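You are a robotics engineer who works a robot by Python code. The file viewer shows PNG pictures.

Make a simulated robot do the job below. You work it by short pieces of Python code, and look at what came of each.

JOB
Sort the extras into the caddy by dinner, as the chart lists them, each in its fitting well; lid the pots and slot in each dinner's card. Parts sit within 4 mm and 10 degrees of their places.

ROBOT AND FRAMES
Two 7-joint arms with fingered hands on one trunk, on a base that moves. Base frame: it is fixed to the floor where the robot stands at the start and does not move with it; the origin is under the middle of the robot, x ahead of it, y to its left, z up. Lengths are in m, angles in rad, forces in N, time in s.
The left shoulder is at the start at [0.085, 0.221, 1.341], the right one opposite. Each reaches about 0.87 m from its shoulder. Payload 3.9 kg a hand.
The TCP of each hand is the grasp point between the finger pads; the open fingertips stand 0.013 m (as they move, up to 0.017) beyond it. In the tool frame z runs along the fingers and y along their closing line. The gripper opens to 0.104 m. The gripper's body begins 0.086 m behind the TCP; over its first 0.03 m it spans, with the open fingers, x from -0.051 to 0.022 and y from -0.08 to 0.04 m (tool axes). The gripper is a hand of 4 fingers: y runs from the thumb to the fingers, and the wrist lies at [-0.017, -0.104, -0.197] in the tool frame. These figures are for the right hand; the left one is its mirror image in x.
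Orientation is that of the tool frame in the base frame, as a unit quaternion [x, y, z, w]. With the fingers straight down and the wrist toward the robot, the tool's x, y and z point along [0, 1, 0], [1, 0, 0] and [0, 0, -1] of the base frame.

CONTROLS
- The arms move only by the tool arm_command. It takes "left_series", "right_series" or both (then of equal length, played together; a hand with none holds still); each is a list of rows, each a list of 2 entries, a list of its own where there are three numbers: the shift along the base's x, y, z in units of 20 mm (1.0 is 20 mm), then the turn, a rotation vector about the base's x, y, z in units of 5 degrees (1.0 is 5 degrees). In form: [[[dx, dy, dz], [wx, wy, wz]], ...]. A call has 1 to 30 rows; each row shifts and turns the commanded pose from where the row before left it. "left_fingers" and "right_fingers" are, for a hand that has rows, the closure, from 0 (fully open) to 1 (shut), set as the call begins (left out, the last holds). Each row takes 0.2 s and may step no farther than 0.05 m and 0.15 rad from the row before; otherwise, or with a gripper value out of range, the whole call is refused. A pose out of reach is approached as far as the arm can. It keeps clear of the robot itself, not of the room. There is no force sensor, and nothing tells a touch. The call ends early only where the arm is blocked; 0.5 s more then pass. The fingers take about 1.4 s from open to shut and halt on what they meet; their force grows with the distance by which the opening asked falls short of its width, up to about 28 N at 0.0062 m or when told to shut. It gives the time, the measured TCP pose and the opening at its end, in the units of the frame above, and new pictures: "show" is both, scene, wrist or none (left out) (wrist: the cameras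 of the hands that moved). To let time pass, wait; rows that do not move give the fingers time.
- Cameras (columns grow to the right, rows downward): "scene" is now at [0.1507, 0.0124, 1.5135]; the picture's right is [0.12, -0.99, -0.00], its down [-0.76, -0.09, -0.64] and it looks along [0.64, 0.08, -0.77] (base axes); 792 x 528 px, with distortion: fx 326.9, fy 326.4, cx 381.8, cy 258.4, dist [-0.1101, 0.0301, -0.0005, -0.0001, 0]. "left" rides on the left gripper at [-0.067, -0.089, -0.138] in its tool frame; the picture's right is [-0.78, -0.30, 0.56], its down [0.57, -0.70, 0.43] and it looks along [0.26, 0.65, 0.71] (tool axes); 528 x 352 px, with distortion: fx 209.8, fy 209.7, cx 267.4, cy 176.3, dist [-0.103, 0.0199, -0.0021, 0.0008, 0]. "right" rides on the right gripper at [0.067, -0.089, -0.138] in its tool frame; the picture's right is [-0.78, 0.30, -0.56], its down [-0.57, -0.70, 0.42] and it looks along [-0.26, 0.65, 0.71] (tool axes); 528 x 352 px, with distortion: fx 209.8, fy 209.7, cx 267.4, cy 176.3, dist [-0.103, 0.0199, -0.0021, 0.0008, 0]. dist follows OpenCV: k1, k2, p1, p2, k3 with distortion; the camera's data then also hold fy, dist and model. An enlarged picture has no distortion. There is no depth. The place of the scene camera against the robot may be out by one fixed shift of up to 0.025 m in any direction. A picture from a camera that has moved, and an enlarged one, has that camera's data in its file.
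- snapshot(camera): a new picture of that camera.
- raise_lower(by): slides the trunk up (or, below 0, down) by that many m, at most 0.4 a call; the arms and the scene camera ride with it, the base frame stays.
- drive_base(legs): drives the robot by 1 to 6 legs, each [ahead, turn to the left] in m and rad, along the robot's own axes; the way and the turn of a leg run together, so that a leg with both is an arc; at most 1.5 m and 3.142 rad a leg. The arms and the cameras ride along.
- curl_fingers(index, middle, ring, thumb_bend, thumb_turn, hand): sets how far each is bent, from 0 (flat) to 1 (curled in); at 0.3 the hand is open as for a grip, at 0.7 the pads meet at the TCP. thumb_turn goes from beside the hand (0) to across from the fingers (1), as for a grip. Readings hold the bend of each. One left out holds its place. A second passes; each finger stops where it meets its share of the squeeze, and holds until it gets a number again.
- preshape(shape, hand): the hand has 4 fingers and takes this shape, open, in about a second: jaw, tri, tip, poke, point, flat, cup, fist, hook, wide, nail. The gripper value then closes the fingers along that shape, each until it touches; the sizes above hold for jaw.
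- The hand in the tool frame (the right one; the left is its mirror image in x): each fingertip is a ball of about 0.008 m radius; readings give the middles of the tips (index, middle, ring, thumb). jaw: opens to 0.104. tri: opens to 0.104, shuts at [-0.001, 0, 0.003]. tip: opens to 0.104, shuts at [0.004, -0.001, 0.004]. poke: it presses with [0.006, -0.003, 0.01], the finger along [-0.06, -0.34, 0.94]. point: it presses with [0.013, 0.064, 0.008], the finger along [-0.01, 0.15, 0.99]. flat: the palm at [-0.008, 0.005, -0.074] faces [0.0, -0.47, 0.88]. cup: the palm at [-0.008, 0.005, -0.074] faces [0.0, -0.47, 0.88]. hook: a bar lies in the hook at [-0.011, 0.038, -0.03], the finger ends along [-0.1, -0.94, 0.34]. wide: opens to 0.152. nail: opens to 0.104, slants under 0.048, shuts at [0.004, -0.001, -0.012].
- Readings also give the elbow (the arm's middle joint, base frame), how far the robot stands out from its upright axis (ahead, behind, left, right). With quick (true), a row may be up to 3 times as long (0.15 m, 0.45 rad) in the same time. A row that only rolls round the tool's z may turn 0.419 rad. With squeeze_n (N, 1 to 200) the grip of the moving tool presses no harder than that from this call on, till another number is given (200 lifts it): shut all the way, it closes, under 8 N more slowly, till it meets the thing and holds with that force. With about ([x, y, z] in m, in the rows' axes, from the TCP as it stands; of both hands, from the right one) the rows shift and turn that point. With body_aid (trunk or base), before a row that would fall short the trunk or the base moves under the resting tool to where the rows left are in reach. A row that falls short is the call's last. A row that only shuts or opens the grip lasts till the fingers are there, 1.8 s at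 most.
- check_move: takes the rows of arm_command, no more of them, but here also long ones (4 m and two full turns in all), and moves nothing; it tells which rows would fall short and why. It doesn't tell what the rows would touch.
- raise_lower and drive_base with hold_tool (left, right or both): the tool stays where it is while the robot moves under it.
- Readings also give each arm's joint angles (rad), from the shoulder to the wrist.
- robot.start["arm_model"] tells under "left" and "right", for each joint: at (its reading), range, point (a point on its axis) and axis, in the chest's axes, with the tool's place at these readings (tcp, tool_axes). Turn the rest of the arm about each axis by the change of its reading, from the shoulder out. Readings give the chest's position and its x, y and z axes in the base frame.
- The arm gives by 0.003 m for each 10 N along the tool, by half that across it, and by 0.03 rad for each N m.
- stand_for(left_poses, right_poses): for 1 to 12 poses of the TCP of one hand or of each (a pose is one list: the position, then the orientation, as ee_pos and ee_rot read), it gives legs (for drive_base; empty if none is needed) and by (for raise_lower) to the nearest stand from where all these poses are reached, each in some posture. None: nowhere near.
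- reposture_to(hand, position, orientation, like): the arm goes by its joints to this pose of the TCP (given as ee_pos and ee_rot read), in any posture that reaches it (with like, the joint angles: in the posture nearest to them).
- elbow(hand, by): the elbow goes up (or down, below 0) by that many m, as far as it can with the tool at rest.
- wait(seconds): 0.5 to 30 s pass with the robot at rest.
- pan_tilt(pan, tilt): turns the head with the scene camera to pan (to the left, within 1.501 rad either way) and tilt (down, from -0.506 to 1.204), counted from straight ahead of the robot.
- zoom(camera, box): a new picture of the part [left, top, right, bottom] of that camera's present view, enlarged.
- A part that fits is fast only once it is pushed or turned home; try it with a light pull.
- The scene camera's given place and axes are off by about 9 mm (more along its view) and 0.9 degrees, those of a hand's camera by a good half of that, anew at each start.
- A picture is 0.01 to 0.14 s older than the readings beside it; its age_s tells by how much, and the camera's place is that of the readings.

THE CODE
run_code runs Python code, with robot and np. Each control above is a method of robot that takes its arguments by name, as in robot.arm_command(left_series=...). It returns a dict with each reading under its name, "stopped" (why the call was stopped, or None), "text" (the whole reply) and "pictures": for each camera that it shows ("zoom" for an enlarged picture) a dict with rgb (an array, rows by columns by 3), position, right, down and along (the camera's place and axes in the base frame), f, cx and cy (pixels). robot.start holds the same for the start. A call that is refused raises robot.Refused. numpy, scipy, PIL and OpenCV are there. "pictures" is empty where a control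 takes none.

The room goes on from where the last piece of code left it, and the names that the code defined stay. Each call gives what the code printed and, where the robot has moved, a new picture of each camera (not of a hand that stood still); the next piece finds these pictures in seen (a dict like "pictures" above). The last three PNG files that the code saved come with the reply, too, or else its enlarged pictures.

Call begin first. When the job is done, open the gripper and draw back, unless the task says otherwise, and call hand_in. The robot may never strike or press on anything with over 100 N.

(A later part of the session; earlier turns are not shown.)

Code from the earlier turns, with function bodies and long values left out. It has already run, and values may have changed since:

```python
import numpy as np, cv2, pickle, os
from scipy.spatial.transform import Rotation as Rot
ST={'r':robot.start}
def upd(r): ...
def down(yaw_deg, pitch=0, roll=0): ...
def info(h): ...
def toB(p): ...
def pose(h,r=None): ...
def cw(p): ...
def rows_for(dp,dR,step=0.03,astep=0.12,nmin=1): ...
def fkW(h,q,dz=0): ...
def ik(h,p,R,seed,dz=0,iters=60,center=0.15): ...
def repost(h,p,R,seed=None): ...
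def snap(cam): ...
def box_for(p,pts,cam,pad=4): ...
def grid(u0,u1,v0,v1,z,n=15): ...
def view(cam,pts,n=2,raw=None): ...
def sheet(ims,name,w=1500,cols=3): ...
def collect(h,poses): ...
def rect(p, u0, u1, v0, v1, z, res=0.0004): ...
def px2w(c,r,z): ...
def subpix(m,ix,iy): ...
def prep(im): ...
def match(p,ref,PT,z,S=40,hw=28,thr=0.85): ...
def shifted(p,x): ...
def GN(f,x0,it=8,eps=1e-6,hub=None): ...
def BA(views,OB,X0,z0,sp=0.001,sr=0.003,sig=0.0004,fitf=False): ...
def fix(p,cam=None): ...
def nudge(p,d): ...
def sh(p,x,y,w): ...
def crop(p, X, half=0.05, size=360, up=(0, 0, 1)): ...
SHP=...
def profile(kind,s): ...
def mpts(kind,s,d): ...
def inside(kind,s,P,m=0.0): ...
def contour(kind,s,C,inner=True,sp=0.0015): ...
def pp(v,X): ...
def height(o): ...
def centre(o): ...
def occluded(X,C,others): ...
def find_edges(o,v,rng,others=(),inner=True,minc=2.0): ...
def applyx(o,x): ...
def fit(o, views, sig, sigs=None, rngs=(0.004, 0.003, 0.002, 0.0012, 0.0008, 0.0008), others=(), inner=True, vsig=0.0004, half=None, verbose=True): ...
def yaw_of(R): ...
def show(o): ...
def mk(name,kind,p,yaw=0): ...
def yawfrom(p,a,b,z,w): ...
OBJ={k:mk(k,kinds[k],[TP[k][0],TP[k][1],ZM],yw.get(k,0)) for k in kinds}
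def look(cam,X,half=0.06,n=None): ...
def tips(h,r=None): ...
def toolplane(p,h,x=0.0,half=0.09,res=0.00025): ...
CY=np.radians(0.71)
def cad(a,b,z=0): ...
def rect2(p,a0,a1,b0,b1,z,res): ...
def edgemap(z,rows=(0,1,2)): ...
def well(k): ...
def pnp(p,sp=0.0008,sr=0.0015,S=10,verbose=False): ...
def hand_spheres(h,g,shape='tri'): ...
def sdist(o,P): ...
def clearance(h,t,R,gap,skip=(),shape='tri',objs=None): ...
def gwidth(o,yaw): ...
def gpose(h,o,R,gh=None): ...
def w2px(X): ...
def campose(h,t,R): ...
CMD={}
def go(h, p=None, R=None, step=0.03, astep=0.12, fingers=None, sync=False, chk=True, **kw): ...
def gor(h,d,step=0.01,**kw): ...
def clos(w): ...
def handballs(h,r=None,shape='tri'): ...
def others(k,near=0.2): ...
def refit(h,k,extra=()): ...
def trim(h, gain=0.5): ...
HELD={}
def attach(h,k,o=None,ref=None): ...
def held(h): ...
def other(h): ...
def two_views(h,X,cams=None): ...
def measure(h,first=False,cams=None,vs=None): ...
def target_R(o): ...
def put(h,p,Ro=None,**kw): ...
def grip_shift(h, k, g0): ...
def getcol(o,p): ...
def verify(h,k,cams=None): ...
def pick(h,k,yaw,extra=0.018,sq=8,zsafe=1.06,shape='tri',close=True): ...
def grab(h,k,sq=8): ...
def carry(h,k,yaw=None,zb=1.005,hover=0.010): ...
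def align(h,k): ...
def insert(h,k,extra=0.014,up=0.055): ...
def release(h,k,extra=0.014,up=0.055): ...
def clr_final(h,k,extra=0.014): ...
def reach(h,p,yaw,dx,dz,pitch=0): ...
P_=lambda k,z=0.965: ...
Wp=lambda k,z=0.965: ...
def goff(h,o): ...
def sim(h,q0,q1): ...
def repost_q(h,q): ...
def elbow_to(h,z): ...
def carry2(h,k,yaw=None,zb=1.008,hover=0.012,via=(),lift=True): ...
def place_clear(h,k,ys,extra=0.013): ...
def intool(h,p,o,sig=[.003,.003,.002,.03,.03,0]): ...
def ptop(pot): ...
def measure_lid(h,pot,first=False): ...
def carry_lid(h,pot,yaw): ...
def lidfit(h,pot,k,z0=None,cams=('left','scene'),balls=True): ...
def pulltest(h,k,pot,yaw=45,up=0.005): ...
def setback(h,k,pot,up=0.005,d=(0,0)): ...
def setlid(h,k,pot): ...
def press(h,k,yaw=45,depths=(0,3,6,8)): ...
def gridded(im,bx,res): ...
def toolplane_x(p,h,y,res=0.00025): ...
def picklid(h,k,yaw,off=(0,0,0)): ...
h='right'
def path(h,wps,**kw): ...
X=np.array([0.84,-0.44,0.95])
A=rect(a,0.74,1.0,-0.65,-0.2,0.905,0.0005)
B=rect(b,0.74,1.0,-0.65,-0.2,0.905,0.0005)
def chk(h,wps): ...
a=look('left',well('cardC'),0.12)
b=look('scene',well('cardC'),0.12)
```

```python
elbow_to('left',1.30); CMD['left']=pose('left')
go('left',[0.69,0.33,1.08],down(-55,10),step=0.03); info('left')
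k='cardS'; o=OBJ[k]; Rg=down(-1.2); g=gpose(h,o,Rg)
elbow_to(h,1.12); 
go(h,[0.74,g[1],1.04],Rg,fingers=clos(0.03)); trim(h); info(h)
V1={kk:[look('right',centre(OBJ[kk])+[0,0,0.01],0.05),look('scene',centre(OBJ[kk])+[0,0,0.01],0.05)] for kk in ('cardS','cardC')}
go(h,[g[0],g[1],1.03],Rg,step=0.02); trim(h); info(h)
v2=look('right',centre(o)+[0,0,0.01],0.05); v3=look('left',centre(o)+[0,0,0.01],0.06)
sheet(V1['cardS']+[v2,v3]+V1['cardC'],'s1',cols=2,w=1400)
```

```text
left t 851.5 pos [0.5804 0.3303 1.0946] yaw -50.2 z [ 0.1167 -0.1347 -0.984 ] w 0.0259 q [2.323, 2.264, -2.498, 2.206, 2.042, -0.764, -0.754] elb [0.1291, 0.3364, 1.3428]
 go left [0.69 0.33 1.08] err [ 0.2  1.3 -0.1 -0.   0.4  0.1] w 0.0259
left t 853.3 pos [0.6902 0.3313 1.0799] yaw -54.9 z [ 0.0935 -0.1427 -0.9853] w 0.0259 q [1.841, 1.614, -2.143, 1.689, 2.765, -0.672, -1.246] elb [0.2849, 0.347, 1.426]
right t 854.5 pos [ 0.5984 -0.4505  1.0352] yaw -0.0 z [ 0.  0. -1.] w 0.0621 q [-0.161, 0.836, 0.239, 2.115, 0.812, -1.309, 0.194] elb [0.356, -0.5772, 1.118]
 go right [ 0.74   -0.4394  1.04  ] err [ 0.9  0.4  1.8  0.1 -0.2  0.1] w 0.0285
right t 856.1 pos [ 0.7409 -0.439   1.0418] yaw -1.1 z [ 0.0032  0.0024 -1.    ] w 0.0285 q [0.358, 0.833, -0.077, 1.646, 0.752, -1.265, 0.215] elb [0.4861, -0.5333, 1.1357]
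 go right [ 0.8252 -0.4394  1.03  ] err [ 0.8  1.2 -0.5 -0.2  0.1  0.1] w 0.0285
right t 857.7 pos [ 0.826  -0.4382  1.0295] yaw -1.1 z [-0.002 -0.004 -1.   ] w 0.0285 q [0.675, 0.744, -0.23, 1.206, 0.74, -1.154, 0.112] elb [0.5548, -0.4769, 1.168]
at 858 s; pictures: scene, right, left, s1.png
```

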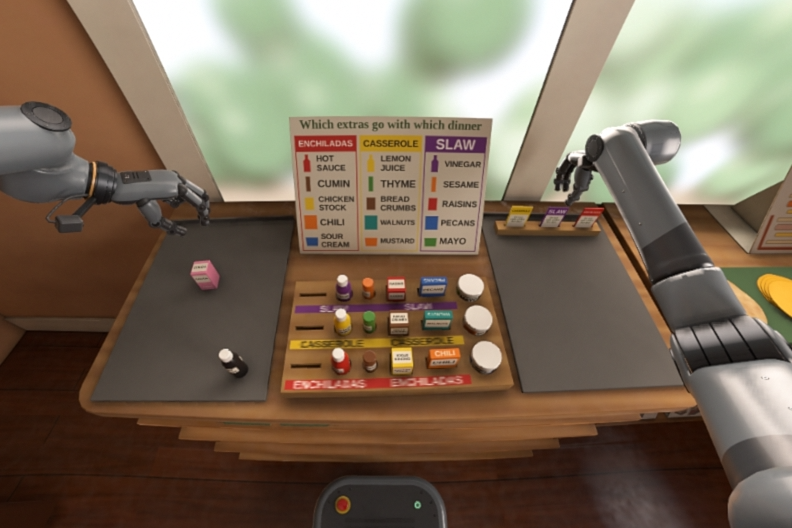

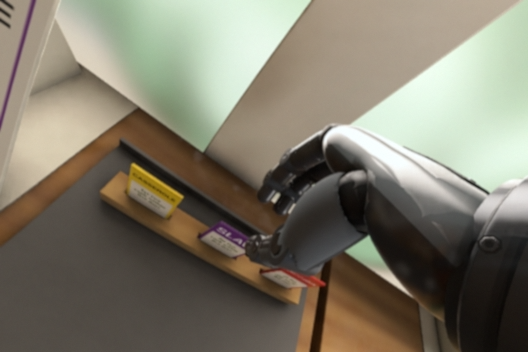

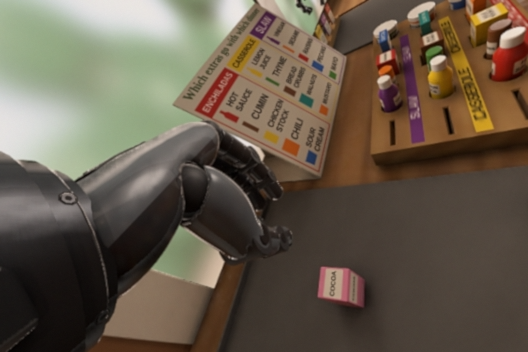

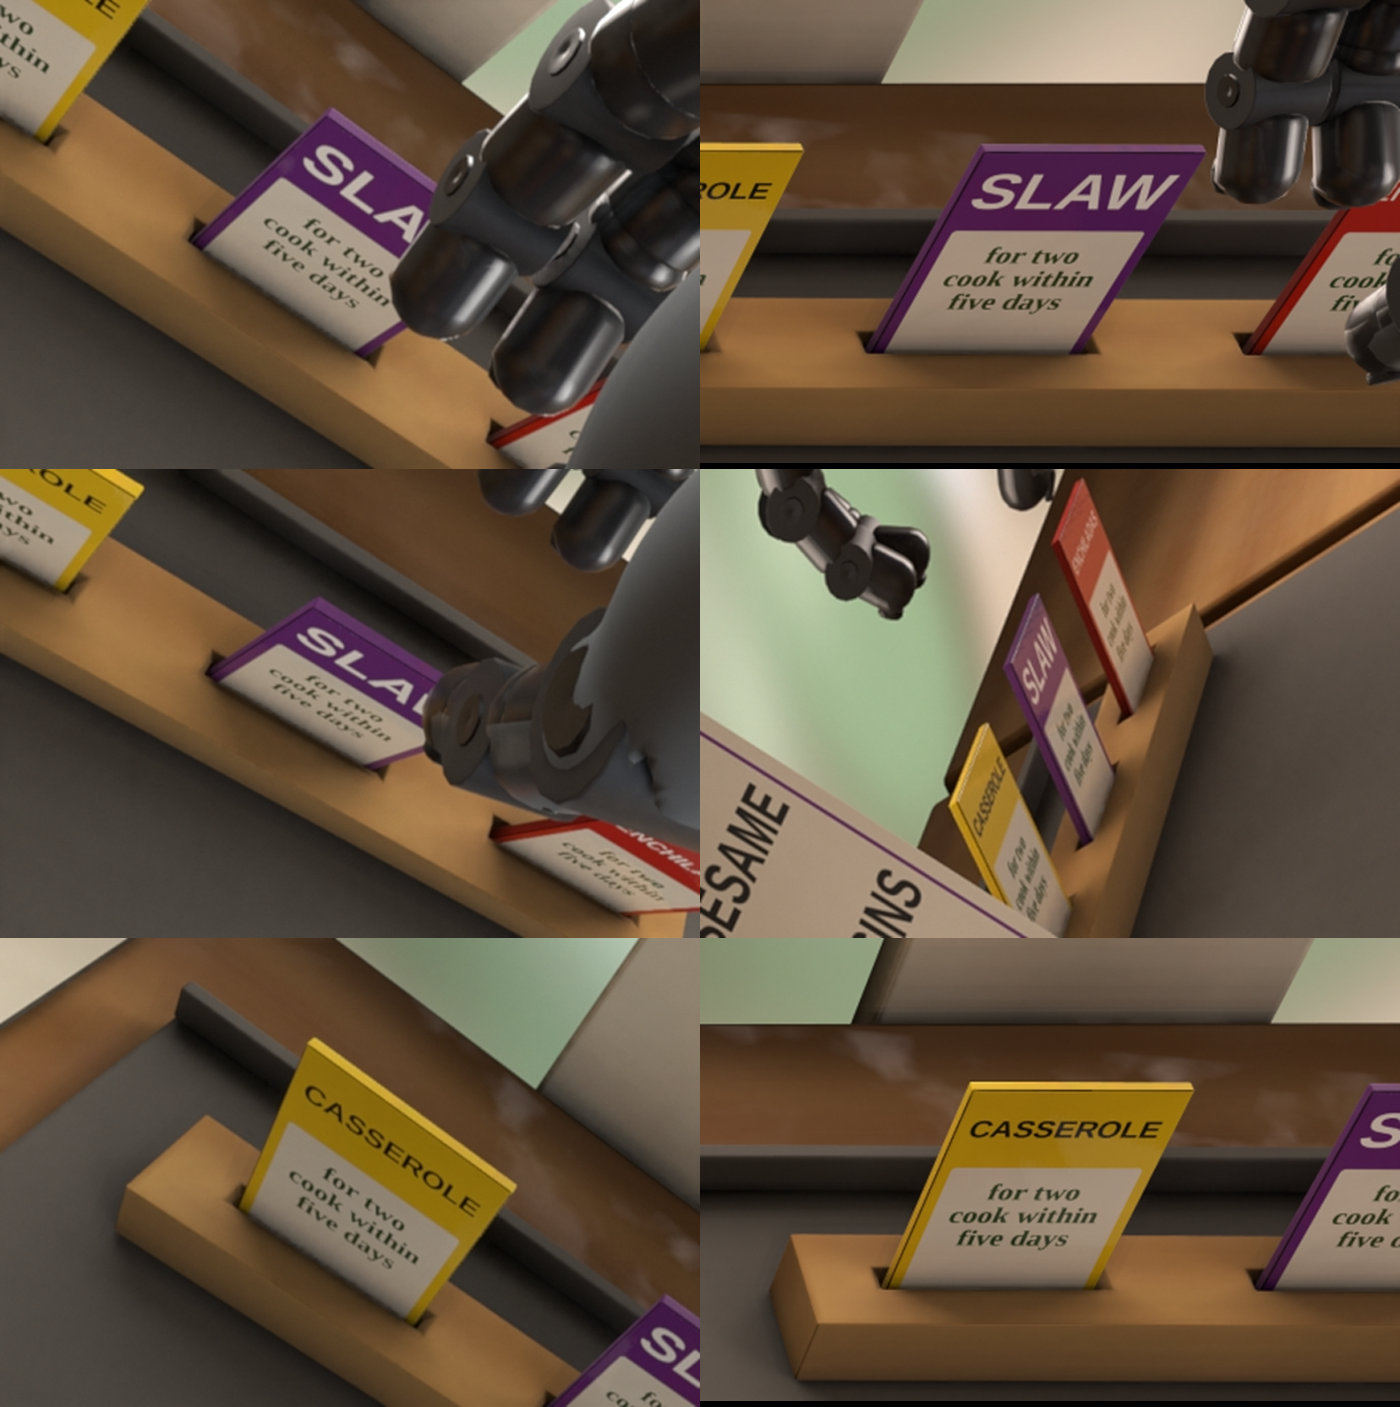

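```python
SHP['card']=[0.003,0.050,0.075]
o=dict(OBJ[k],s=np.array([0.003,0.050,0.075]))
q=fit(o,[v2,v3]+V1['cardS'],[.003,.003,.003,.02,.02,.02],sigs=[.0005,.001,0],others=[OBJ['holder'],OBJ['cardC'],OBJ['cardE']]+handballs(h),vsig=0.0004)
oc=dict(OBJ['cardC'],s=np.array([0.003,0.050,0.075]))
qc=fit(oc,V1['cardC'],[.003,.003,.003,.02,.02,.02],sigs=[.0005,.001,0],others=[OBJ['holder']],vsig=0.0004)
sheet(q['ims']+qc['ims'],'s1',cols=3,w=1500)
print(q['p']+q['R'].apply([0,0,0.075]), qc['p']+qc['R'].apply([0,0,0.075]))
```

```text
cardS p [ 0.8197 -0.4388  0.9124] yaw -0.8 lean(deg u,v) [ 0.5 -0.3] s [ 2.8 49.9 75. ] inl [78, 95, 48, 119] sd [0.4 0.4 0.5 5.5 6.5 7.7]
cardC p [ 0.8242 -0.3497  0.9117] yaw -0.9 lean(deg u,v) [-0. -0.] s [ 2.8 50.1 75. ] inl [120, 118] sd [0.7 0.3 0.8 4.2 9.1 7.1]
[ 0.8204 -0.4391  0.9874] [ 0.8242 -0.3498  0.9867]
at 858 s; pictures: s1.png
```

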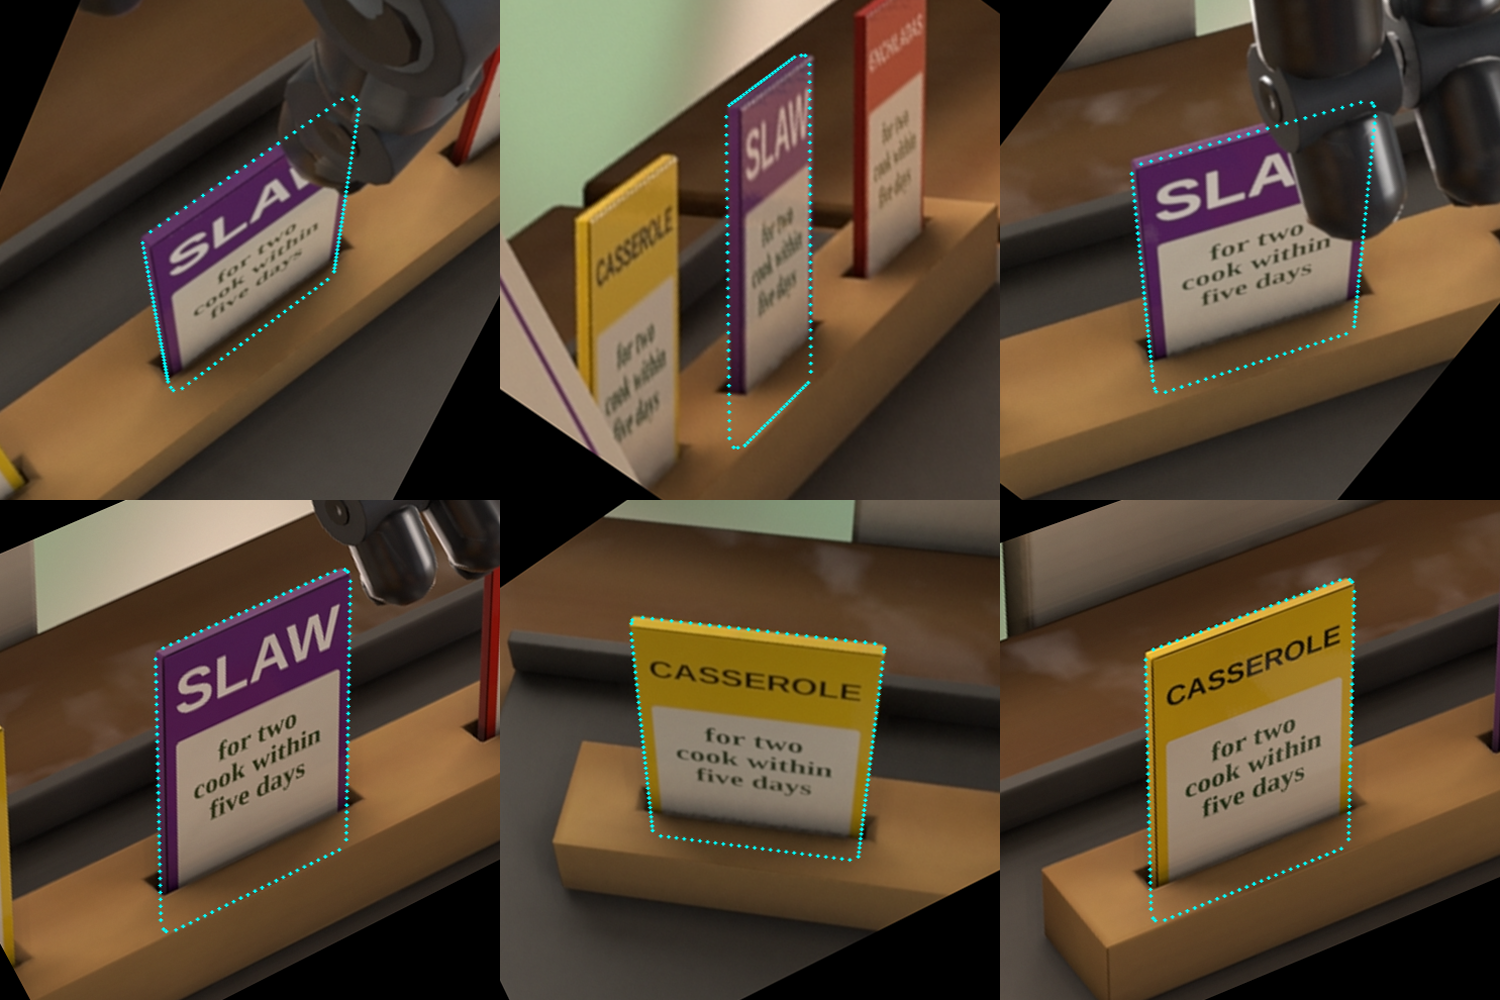

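```python
q['s']=np.array([0.003,0.050,0.075]); OBJ[k]=q; qc['s']=q['s'].copy(); OBJ['cardC']=qc; OBJ['cardE']['s']=q['s'].copy()
Rg=down(-1.0); g=gpose(h,q,Rg)+[0.0005,0,0]
go(h,g+[0,0,0.028],Rg,step=0.012); trim(h,0.4); go(h,g,Rg,step=0.007); trim(h,0.3); go(h,fingers=clos(0.016)); info(h)
def showtips(h,views,X,half=0.035,n=600):
    out=[]
    for p in views:
        p2=dict(p); im=p['rgb'].copy()
        for i in (0,1,3):
            t=tips(h)[i]; uv=pp(p,t[None])[0]; rr=0.008*p['f']/((t-p['position'])@p['along']); cv2.circle(im,(int(round(uv[0])),int(round(uv[1]))),int(round(rr)),(0,255,0),1)
        p2['rgb']=im; out.append(crop(p2,X,half,n))
    return out
X=g-[0,0,0.01]; vs=[look(c,X,0.05) for c in ('right','left','scene')]
q2=fit(q,vs,[.003,.003,.002,.01,.01,.01],others=[OBJ['holder'],OBJ['cardC'],OBJ['cardE']]+handballs(h),vsig=0.0003)
print(tips(h), ST['r'][h+'_fingertips'])
sheet(showtips(h,vs,X)+q2['ims'],'s1',cols=3,w=1500)
```

```text
go right [ 0.8215 -0.4383  1.0069] err [ 0.8  1.2 -1.1 -0.3  0.2 -0.1] w 0.0285
 go right [ 0.8215 -0.4383  0.9789] err [-0.2 -0.7  0.5  0.2 -0.   0.1] w 0.0285
 go right [ 0.8215 -0.4385  0.979 ] err [-0.2 -0.6  0.7  0.1 -0.   0.1] w 0.0174
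right t 860.9 pos [ 0.8213 -0.4391  0.9797] yaw -0.9 z [ 0.0004  0.0028 -1.    ] w 0.0174 q [0.625, 0.703, -0.244, 1.154, 0.724, -1.054, 0.093] elb [0.5479, -0.4751, 1.1529]
cardS p [ 0.8186 -0.4374  0.9144] yaw -0.2 lean(deg u,v) [ 0.6 -0.4] s [ 3. 50. 75.] inl [58, 64, 83] sd [0.4 0.4 0.6 5.6 6.  4.4]
[[ 0.8375 -0.4316  0.9759]
 [ 0.837  -0.4506  0.976 ]
 [ 0.814  -0.4688  1.0335]
 [ 0.8061 -0.4386  0.9765]] [[0.0078, 0.0161, 0.0038], [-0.0112, 0.0159, 0.0037], [-0.0296, -0.0068, -0.0539], [0.0003, -0.0152, 0.0032]]
at 861 s; pictures: scene, right, s1.png
```

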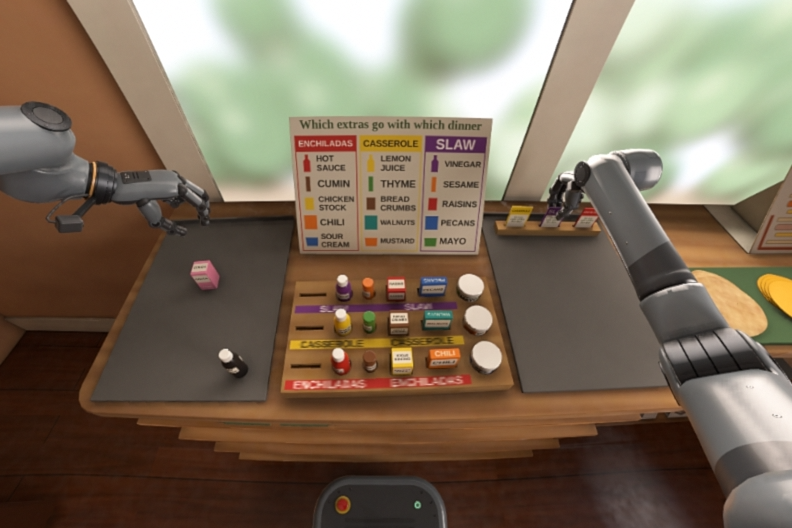

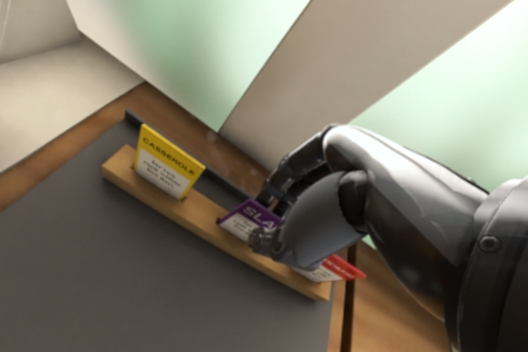

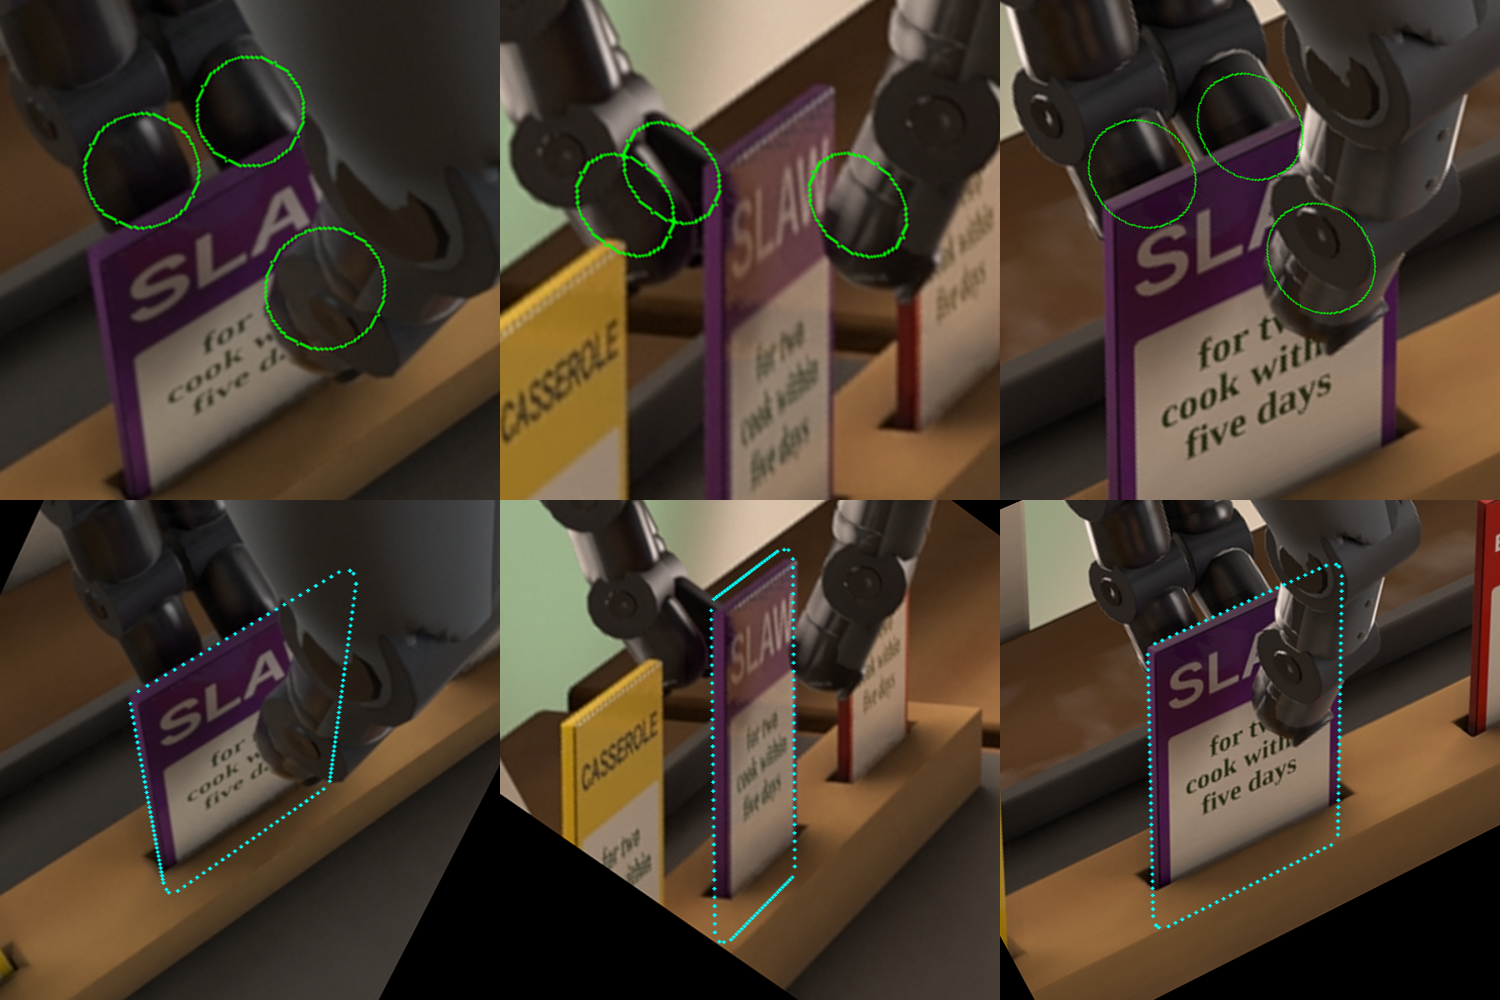

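```python
gor(h,[-0.0008,0,-0.0015],step=0.002)
r=go(h,fingers=clos(0.008),squeeze_n=5); r=go(h,fingers=1.0,squeeze_n=5); r=go(h); print(r[h+'_fingertips'])
vs=[look(c,X,0.05) for c in ('right','left','scene')]
q2=fit(q,vs,[.003,.003,.002,.03,.03,.03],others=[OBJ['holder'],OBJ['cardC'],OBJ['cardE']]+handballs(h),vsig=0.0005)
sheet([crop(p,X,0.035,500) for p in vs]+q2['ims'],'s1',cols=3,w=1500)
```

```text
go right [ 0.8207 -0.4385  0.9775] err [ 1.1  0.6  0.4  0.1 -0.   0.1] w 0.0173
 go right [ 0.8207 -0.4385  0.9775] err [ 1.2 -0.2 -0.3  0.1 -0.   0.1] w 0.0093
 go right [ 0.8207 -0.4385  0.9775] err [ 1.2 -0.2 -0.4  0.1 -0.   0.1] w 0.0017
 go right [ 0.8207 -0.4385  0.9775] err [ 1.3 -0.1 -0.3  0.1 -0.   0.1] w 0.0007
[[0.0066, 0.007, 0.0038], [-0.0114, 0.0067, 0.0041], [-0.0302, -0.0075, -0.0609], [0.0001, -0.0079, 0.0035]]
cardS p [ 0.8187 -0.4371  0.9127] yaw -0.5 lean(deg u,v) [-0.5 -0.7] s [ 3. 50. 75.] inl [60, 72, 73] sd [0.5 0.5 0.6 8.2 8.4 5.6]
at 864 s; pictures: scene, right, s1.png
```

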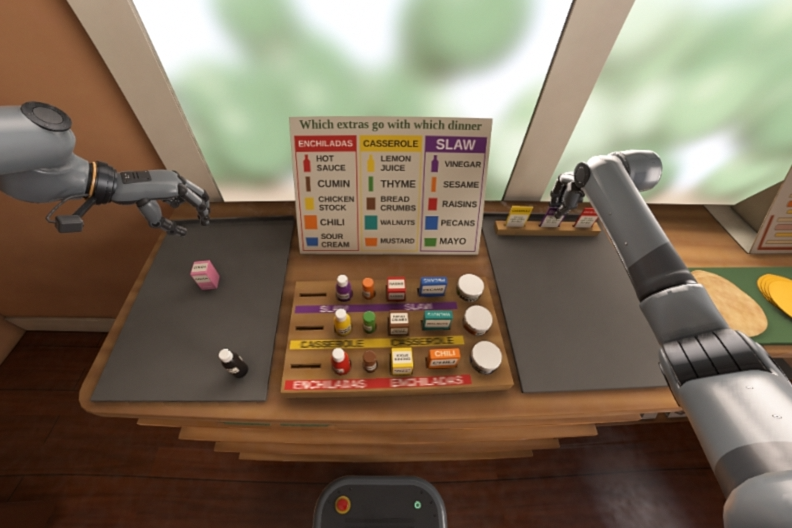

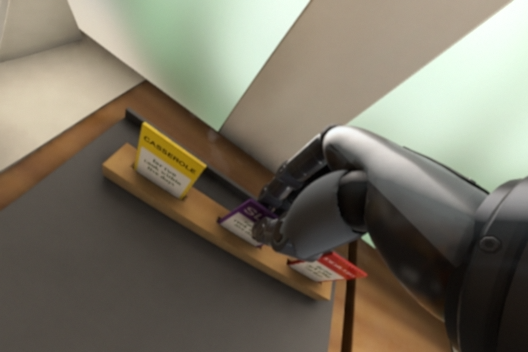

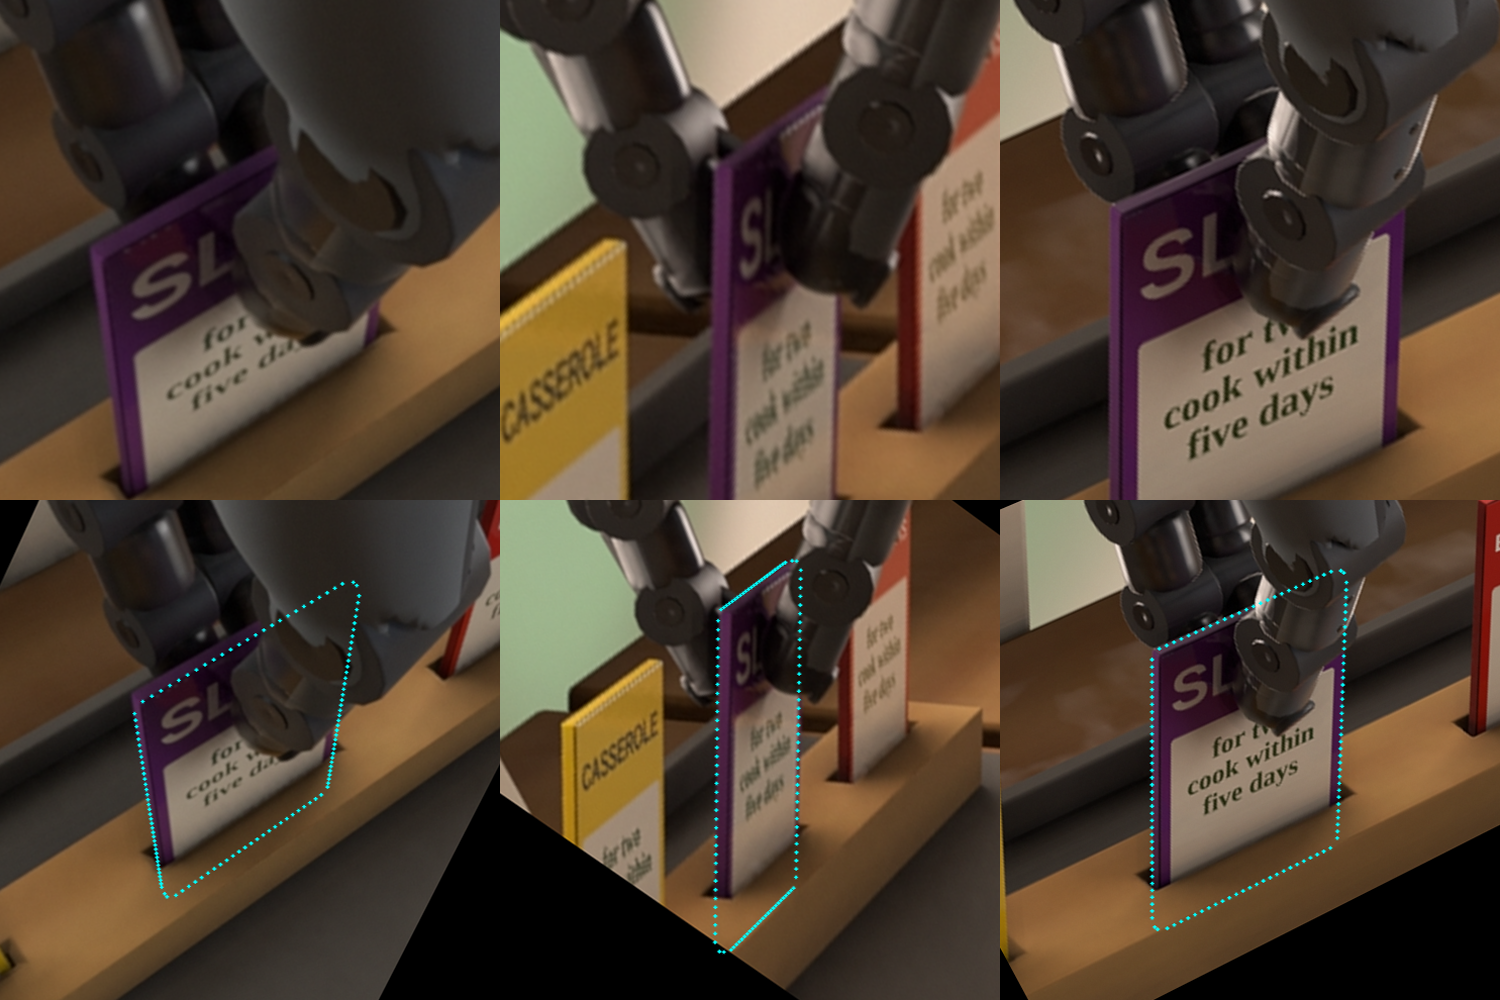

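```python
q2['p']=q2['p']+[0.002,-0.001,-0.0005]; OBJ[k]=q2; attach(h,k)
r=gor(h,[0,0,0.008],step=0.002); r=gor(h,[0,0,0.027],step=0.005); print(r[h+'_fingertips'])
o=held(h); OBJ[k]=o; X=centre(o)
vs=[look(c,X,0.06) for c in ('right','left','scene')]
q3=fit(o,vs,[.003,.003,.003,.05,.05,.03],sigs=[0,0,0.005],others=[OBJ['holder'],OBJ['cardC'],OBJ['cardE']]+handballs(h),vsig=0.0005,rngs=(.006,.004,.003,.002,.0012,.0008))
sheet([crop(p,X,0.06,500) for p in vs]+q3['ims'],'s1',cols=3,w=1500)
```

```text
go right [ 0.8207 -0.4385  0.9855] err [ 1.1 -0.5 -0.7  0.1 -0.   0.1] w 0.0006
 go right [ 0.8207 -0.4385  1.0125] err [ 0.3 -1.  -1.7  0.1 -0.   0.1] w 0.0005
[[0.0066, 0.007, 0.0038], [-0.0114, 0.0067, 0.0041], [-0.0297, -0.0047, -0.0624], [0.0001, -0.0079, 0.0035]]
cardS p [ 0.8176 -0.4375  0.9432] yaw -1.8 lean(deg u,v) [ 1.4 -1.3] s [ 3.  50.  78.6] inl [104, 121, 140] sd [0.4 0.5 0.5 4.7 5.1 4.3]
at 867 s; pictures: scene, right, s1.png
```

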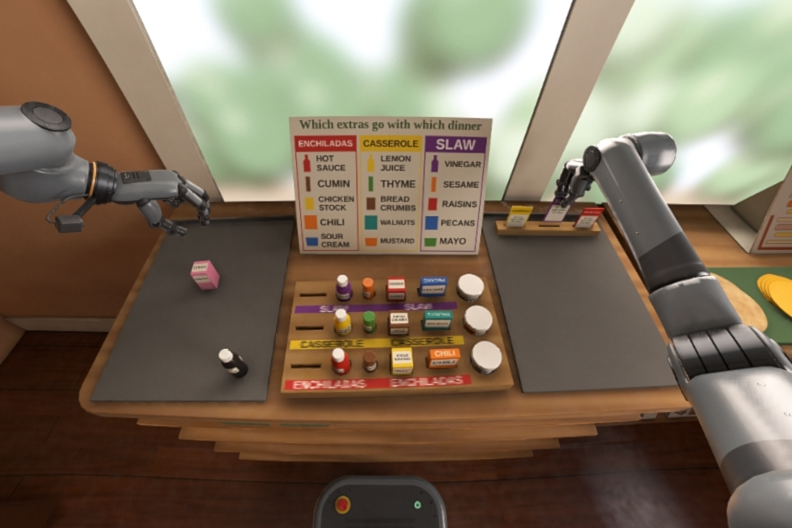

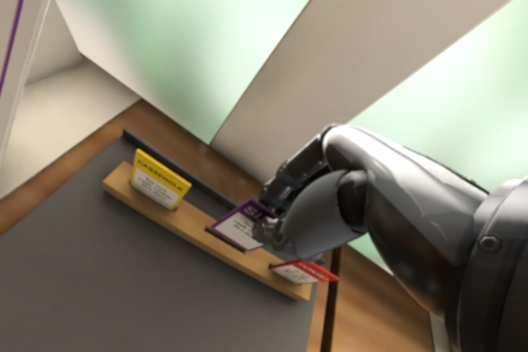

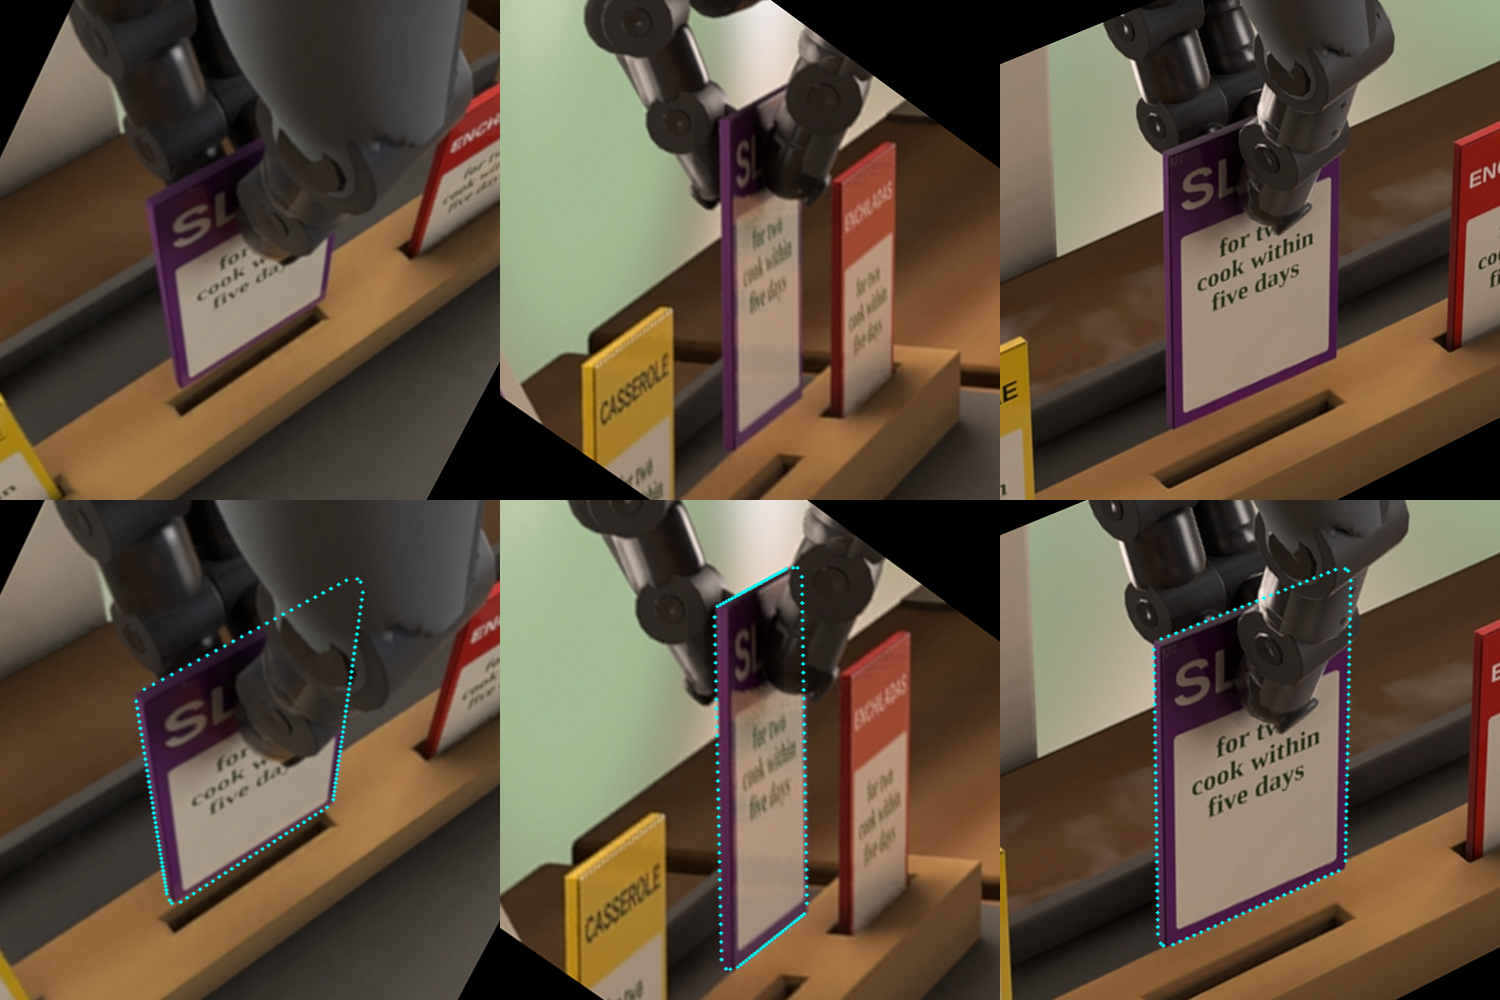

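```python
CS=np.array([0.003,0.050,0.078]); SHP['card']=list(CS)
q3['s']=CS.copy(); q3['p']=q3['p']+[0.001,-0.001,0.001]; OBJ[k]=q3; attach(h,k)
for kk in ('cardC','cardE'):
    OBJ[kk]=dict(OBJ[kk],s=CS.copy()); OBJ[kk]['p']=np.r_[OBJ[kk]['p'][:2],0.909]
def carry_card(h,k):
    o=held(h); Ro=target_R(o); W_=well(k); kk,pl,Rl=HELD[h]; Rf=Ro*Rl.inv(); tf=W_-Rf.apply(pl); c0=CMD[h][0]; zc=tf[2]+0.080
    print('tf',tf,'tool z',Rf.apply([0,0,1]))
    path(h,[([c0[0]-0.02,c0[1],c0[2]+0.035],None,0.02),([0.66,min(c0[1],-0.38),zc],Rf,0.03),([0.60,-0.25,zc],Rf,0.03)]); info(h)
    assert ST['r'][h+'_width']<0.004
    return tf,Rf,zc
tf,Rf,zc=carry_card(h,k)
print(chk(h,[([0.60,0.0,zc],Rf),([tf[0],tf[1],zc],Rf),(tf+[0,0,0.012],Rf)]))
```

```text
tf [0.6261 0.1245 1.0024] tool z [ 0.026  -0.0199 -0.9995]
 path right 15 rows -> [ 0.6    -0.25    1.0824] err [-0.4  0.5  0.4  0.  -0.  -0.4] w 0.0009 t 870.3
right t 870.3 pos [ 0.5996 -0.2495  1.0828] yaw 1.1 z [ 0.0262 -0.02   -0.9995] w 0.0009 q [0.098, 0.796, -0.234, 2.428, 0.471, -1.576, 0.677] elb [0.4216, -0.5413, 1.1049]
every row is in reach
at 870 s; pictures: scene, right
```

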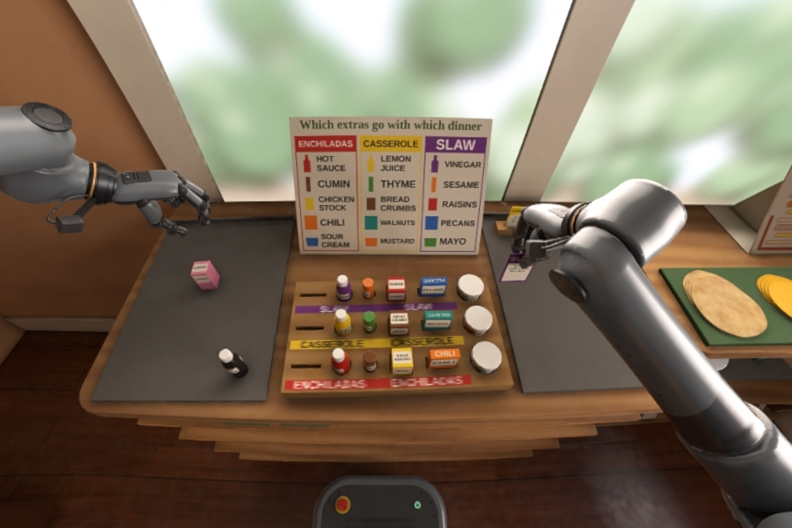

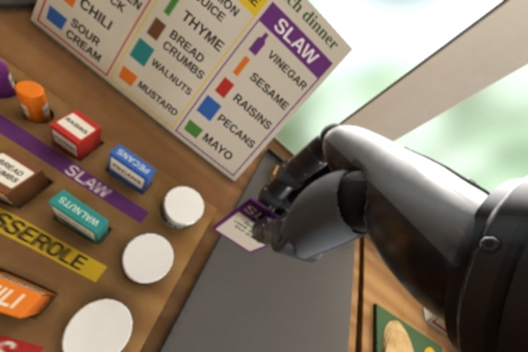

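```python
elbow_to(h,1.20)
path(h,[([0.61,-0.05,zc],Rf,0.03)]); info(h)
if ST['r'][h+'_elbow'][2]<1.16: elbow_to(h,1.20)
path(h,[([tf[0],tf[1],zc],Rf,0.03)]); info(h)
assert ST['r'][h+'_elbow'][2]>1.14
path(h,[(tf+[0,0,0.014],Rf,0.015)]); info(h); OBJ[k]=held(h)
q=measure(h,True,cams=('right','left','scene')); sheet(q['ims'],'s1',cols=3,w=1500)
```

```text
right t 871.3 pos [ 0.5996 -0.2495  1.0828] yaw 1.4 z [ 0.0262 -0.02   -0.9995] w 0.0009 q [0.141, 1.169, -0.333, 2.454, 0.63, -1.365, 0.932] elb [0.4363, -0.6004, 1.1931]
 path right 7 rows -> [ 0.61   -0.05    1.0824] err [ 0.8 -1.7 -1.7  0.   0.1  0.2] w 0.0003 t 873.3
right t 873.3 pos [ 0.6108 -0.0517  1.0807] yaw 1.7 z [ 0.0235 -0.0196 -0.9995] w 0.0003 q [0.702, 0.667, -0.925, 2.269, 0.367, -1.744, 1.222] elb [0.5527, -0.4467, 1.1417]
right t 874.3 pos [ 0.6114 -0.0513  1.0808] yaw 1.7 z [ 0.025  -0.0183 -0.9995] w 0.0009 q [0.873, 0.826, -1.072, 2.3, 0.503, -1.642, 1.393] elb [0.5804, -0.4708, 1.1983]
 path right 6 rows -> [0.6261 0.1245 1.0824] err [ 0.2  0.3 -0.1  0.   0.1  0.2] w 0.0009 t 876.0
right t 876.0 pos [0.6263 0.1248 1.0823] yaw 1.7 z [ 0.0235 -0.0196 -0.9995] w 0.0009 q [1.14, 0.271, -1.204, 1.82, 0.494, -1.731, 1.506] elb [0.6, -0.2909, 1.2029]
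 path right 5 rows -> [0.6261 0.1245 1.0164] err [ 0.4 -0.5  1.   0.1  0.1 -0.1] w 0.0009 t 877.5
right t 877.5 pos [0.6265 0.124  1.0174] yaw 1.4 z [ 0.025  -0.0184 -0.9995] w 0.0009 q [1.065, 0.262, -1.316, 1.747, 0.403, -1.616, 1.557] elb [0.588, -0.2981, 1.1796]
pnp right 10 [-1.2 -0.9  0.1  0.9  1.1  1.1] rms 0.31
pnp left 9 [ 0.5 -0.1  0.1 -1.1 -0.5  0.9] rms 0.07
pnp scene 9 [ 0.  -0.  -0.   0.  -0.  -0.1] rms 0.01
cardS p [0.622  0.1238 0.9501] yaw -1.1 lean(deg u,v) [2.5 1. ] s [ 3. 50. 78.] inl [109, 130, 23] sd [0.2 0.2 0.4 5.  2.6 4.5]
  vs well (mm) [-3.8  0.9 16.1] moved in fit [-3.8  0.9  2.1]
at 877 s; pictures: scene, right, s1.png
```

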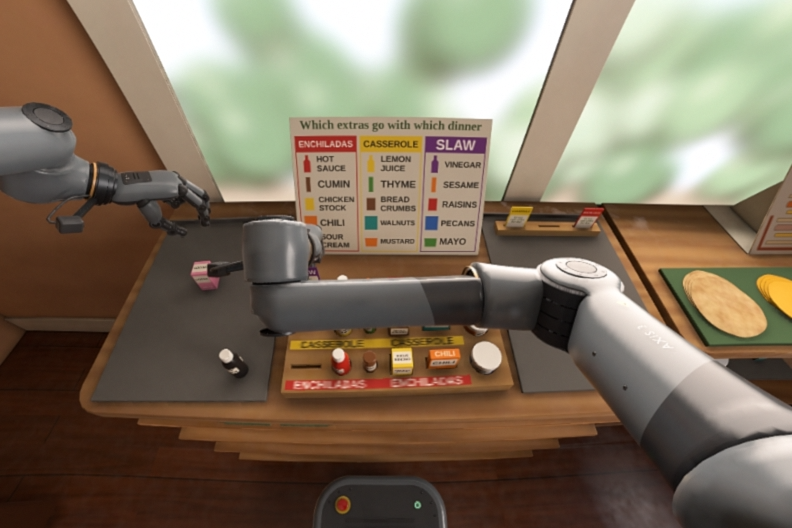

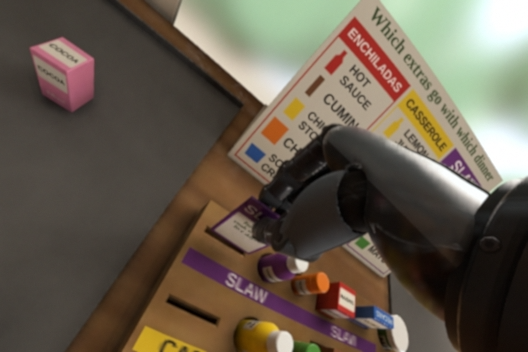

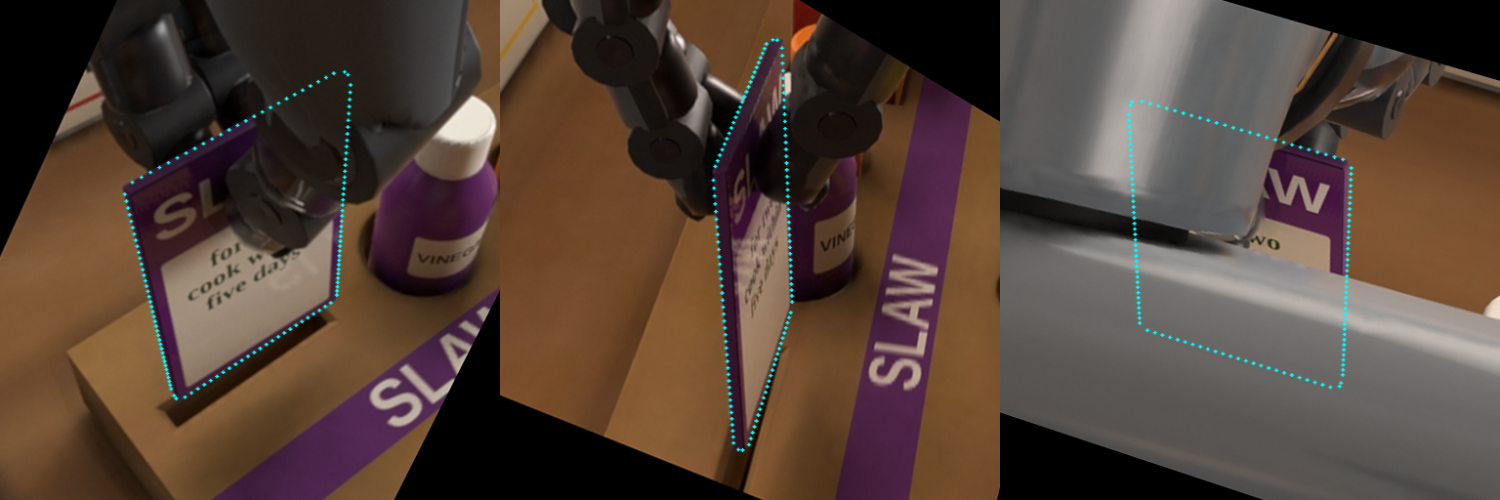

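```python
def slot_overlay(k,views,half=0.035,n=700,card=None):
    W_=well(k); Rz=Rot.from_euler('z',CY); out=[]
    for p in views:
        p2=dict(p); im=p['rgb'].copy()
        for (a_,b_,dz,col) in ((0.0048,0.0282,0,(0,255,0)),):
            P=W_+Rz.apply([[a_,b_,dz],[a_,-b_,dz],[-a_,-b_,dz],[-a_,b_,dz]])
            for uv in pp(p,P): cv2.circle(im,(int(round(uv[0]*16)),int(round(uv[1]*16))),24,col,-1,cv2.LINE_AA,4)
        if card is not None:
            s=card['s']; P=card['p']+card['R'].apply([[sx*s[0]/2,sy*s[1]/2,0] for sx in(-1,1) for sy in (-1,1)])
            for uv in pp(p,P): cv2.circle(im,(int(round(uv[0]*16)),int(round(uv[1]*16))),20,(0,255,255),-1,cv2.LINE_AA,4)
        p2['rgb']=im; out.append(crop(p2,W_+[0,0,0.003],half,n))
    return out
q=measure(h,cams=('right','left'))
put(h,well(k)+[0,0,0.006],step=0.005,astep=0.03)
q=measure(h,cams=('right','left')); sheet(q['ims']+slot_overlay(k,q['vs'],card=q),'s1',cols=2,w=1400)
```

```text
pnp right 10 [-1.2 -1.   0.1  0.9  1.1  1.1] rms 0.30
pnp left 8 [ 0.5 -0.2  0.1 -0.8 -0.6  0.8] rms 0.07
cardS p [0.6221 0.1235 0.9497] yaw -0.9 lean(deg u,v) [2.6 1. ] s [ 3. 50. 78.] inl [106, 120] sd [0.2 0.2 0.4 5.  2.8 4.2]
  vs well (mm) [-3.7  0.6 15.7] moved in fit [ 0.1 -0.3 -0.5]
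 go right [0.6267 0.1228 1.0068] err [-0.   1.2  0.2 -0.1 -0.2 -0.2] w 0.0009
pnp right 7 [ 0.2 -0.7 -0.4 -1.6 -0.  -0.4] rms 0.10
pnp left 9 [ 0.5 -0.2  0.2 -1.  -0.5  0.9] rms 0.07
cardS p [0.626  0.1219 0.9397] yaw 0.3 lean(deg u,v) [-0.4  0.6] s [ 3. 50. 78.] inl [106, 129] sd [0.2 0.2 0.4 5.1 2.6 4.1]
  vs well (mm) [ 0.2 -1.1  5.7] moved in fit [ 0.2 -1.1 -0.3]
at 878 s; pictures: scene, right, s1.png
```

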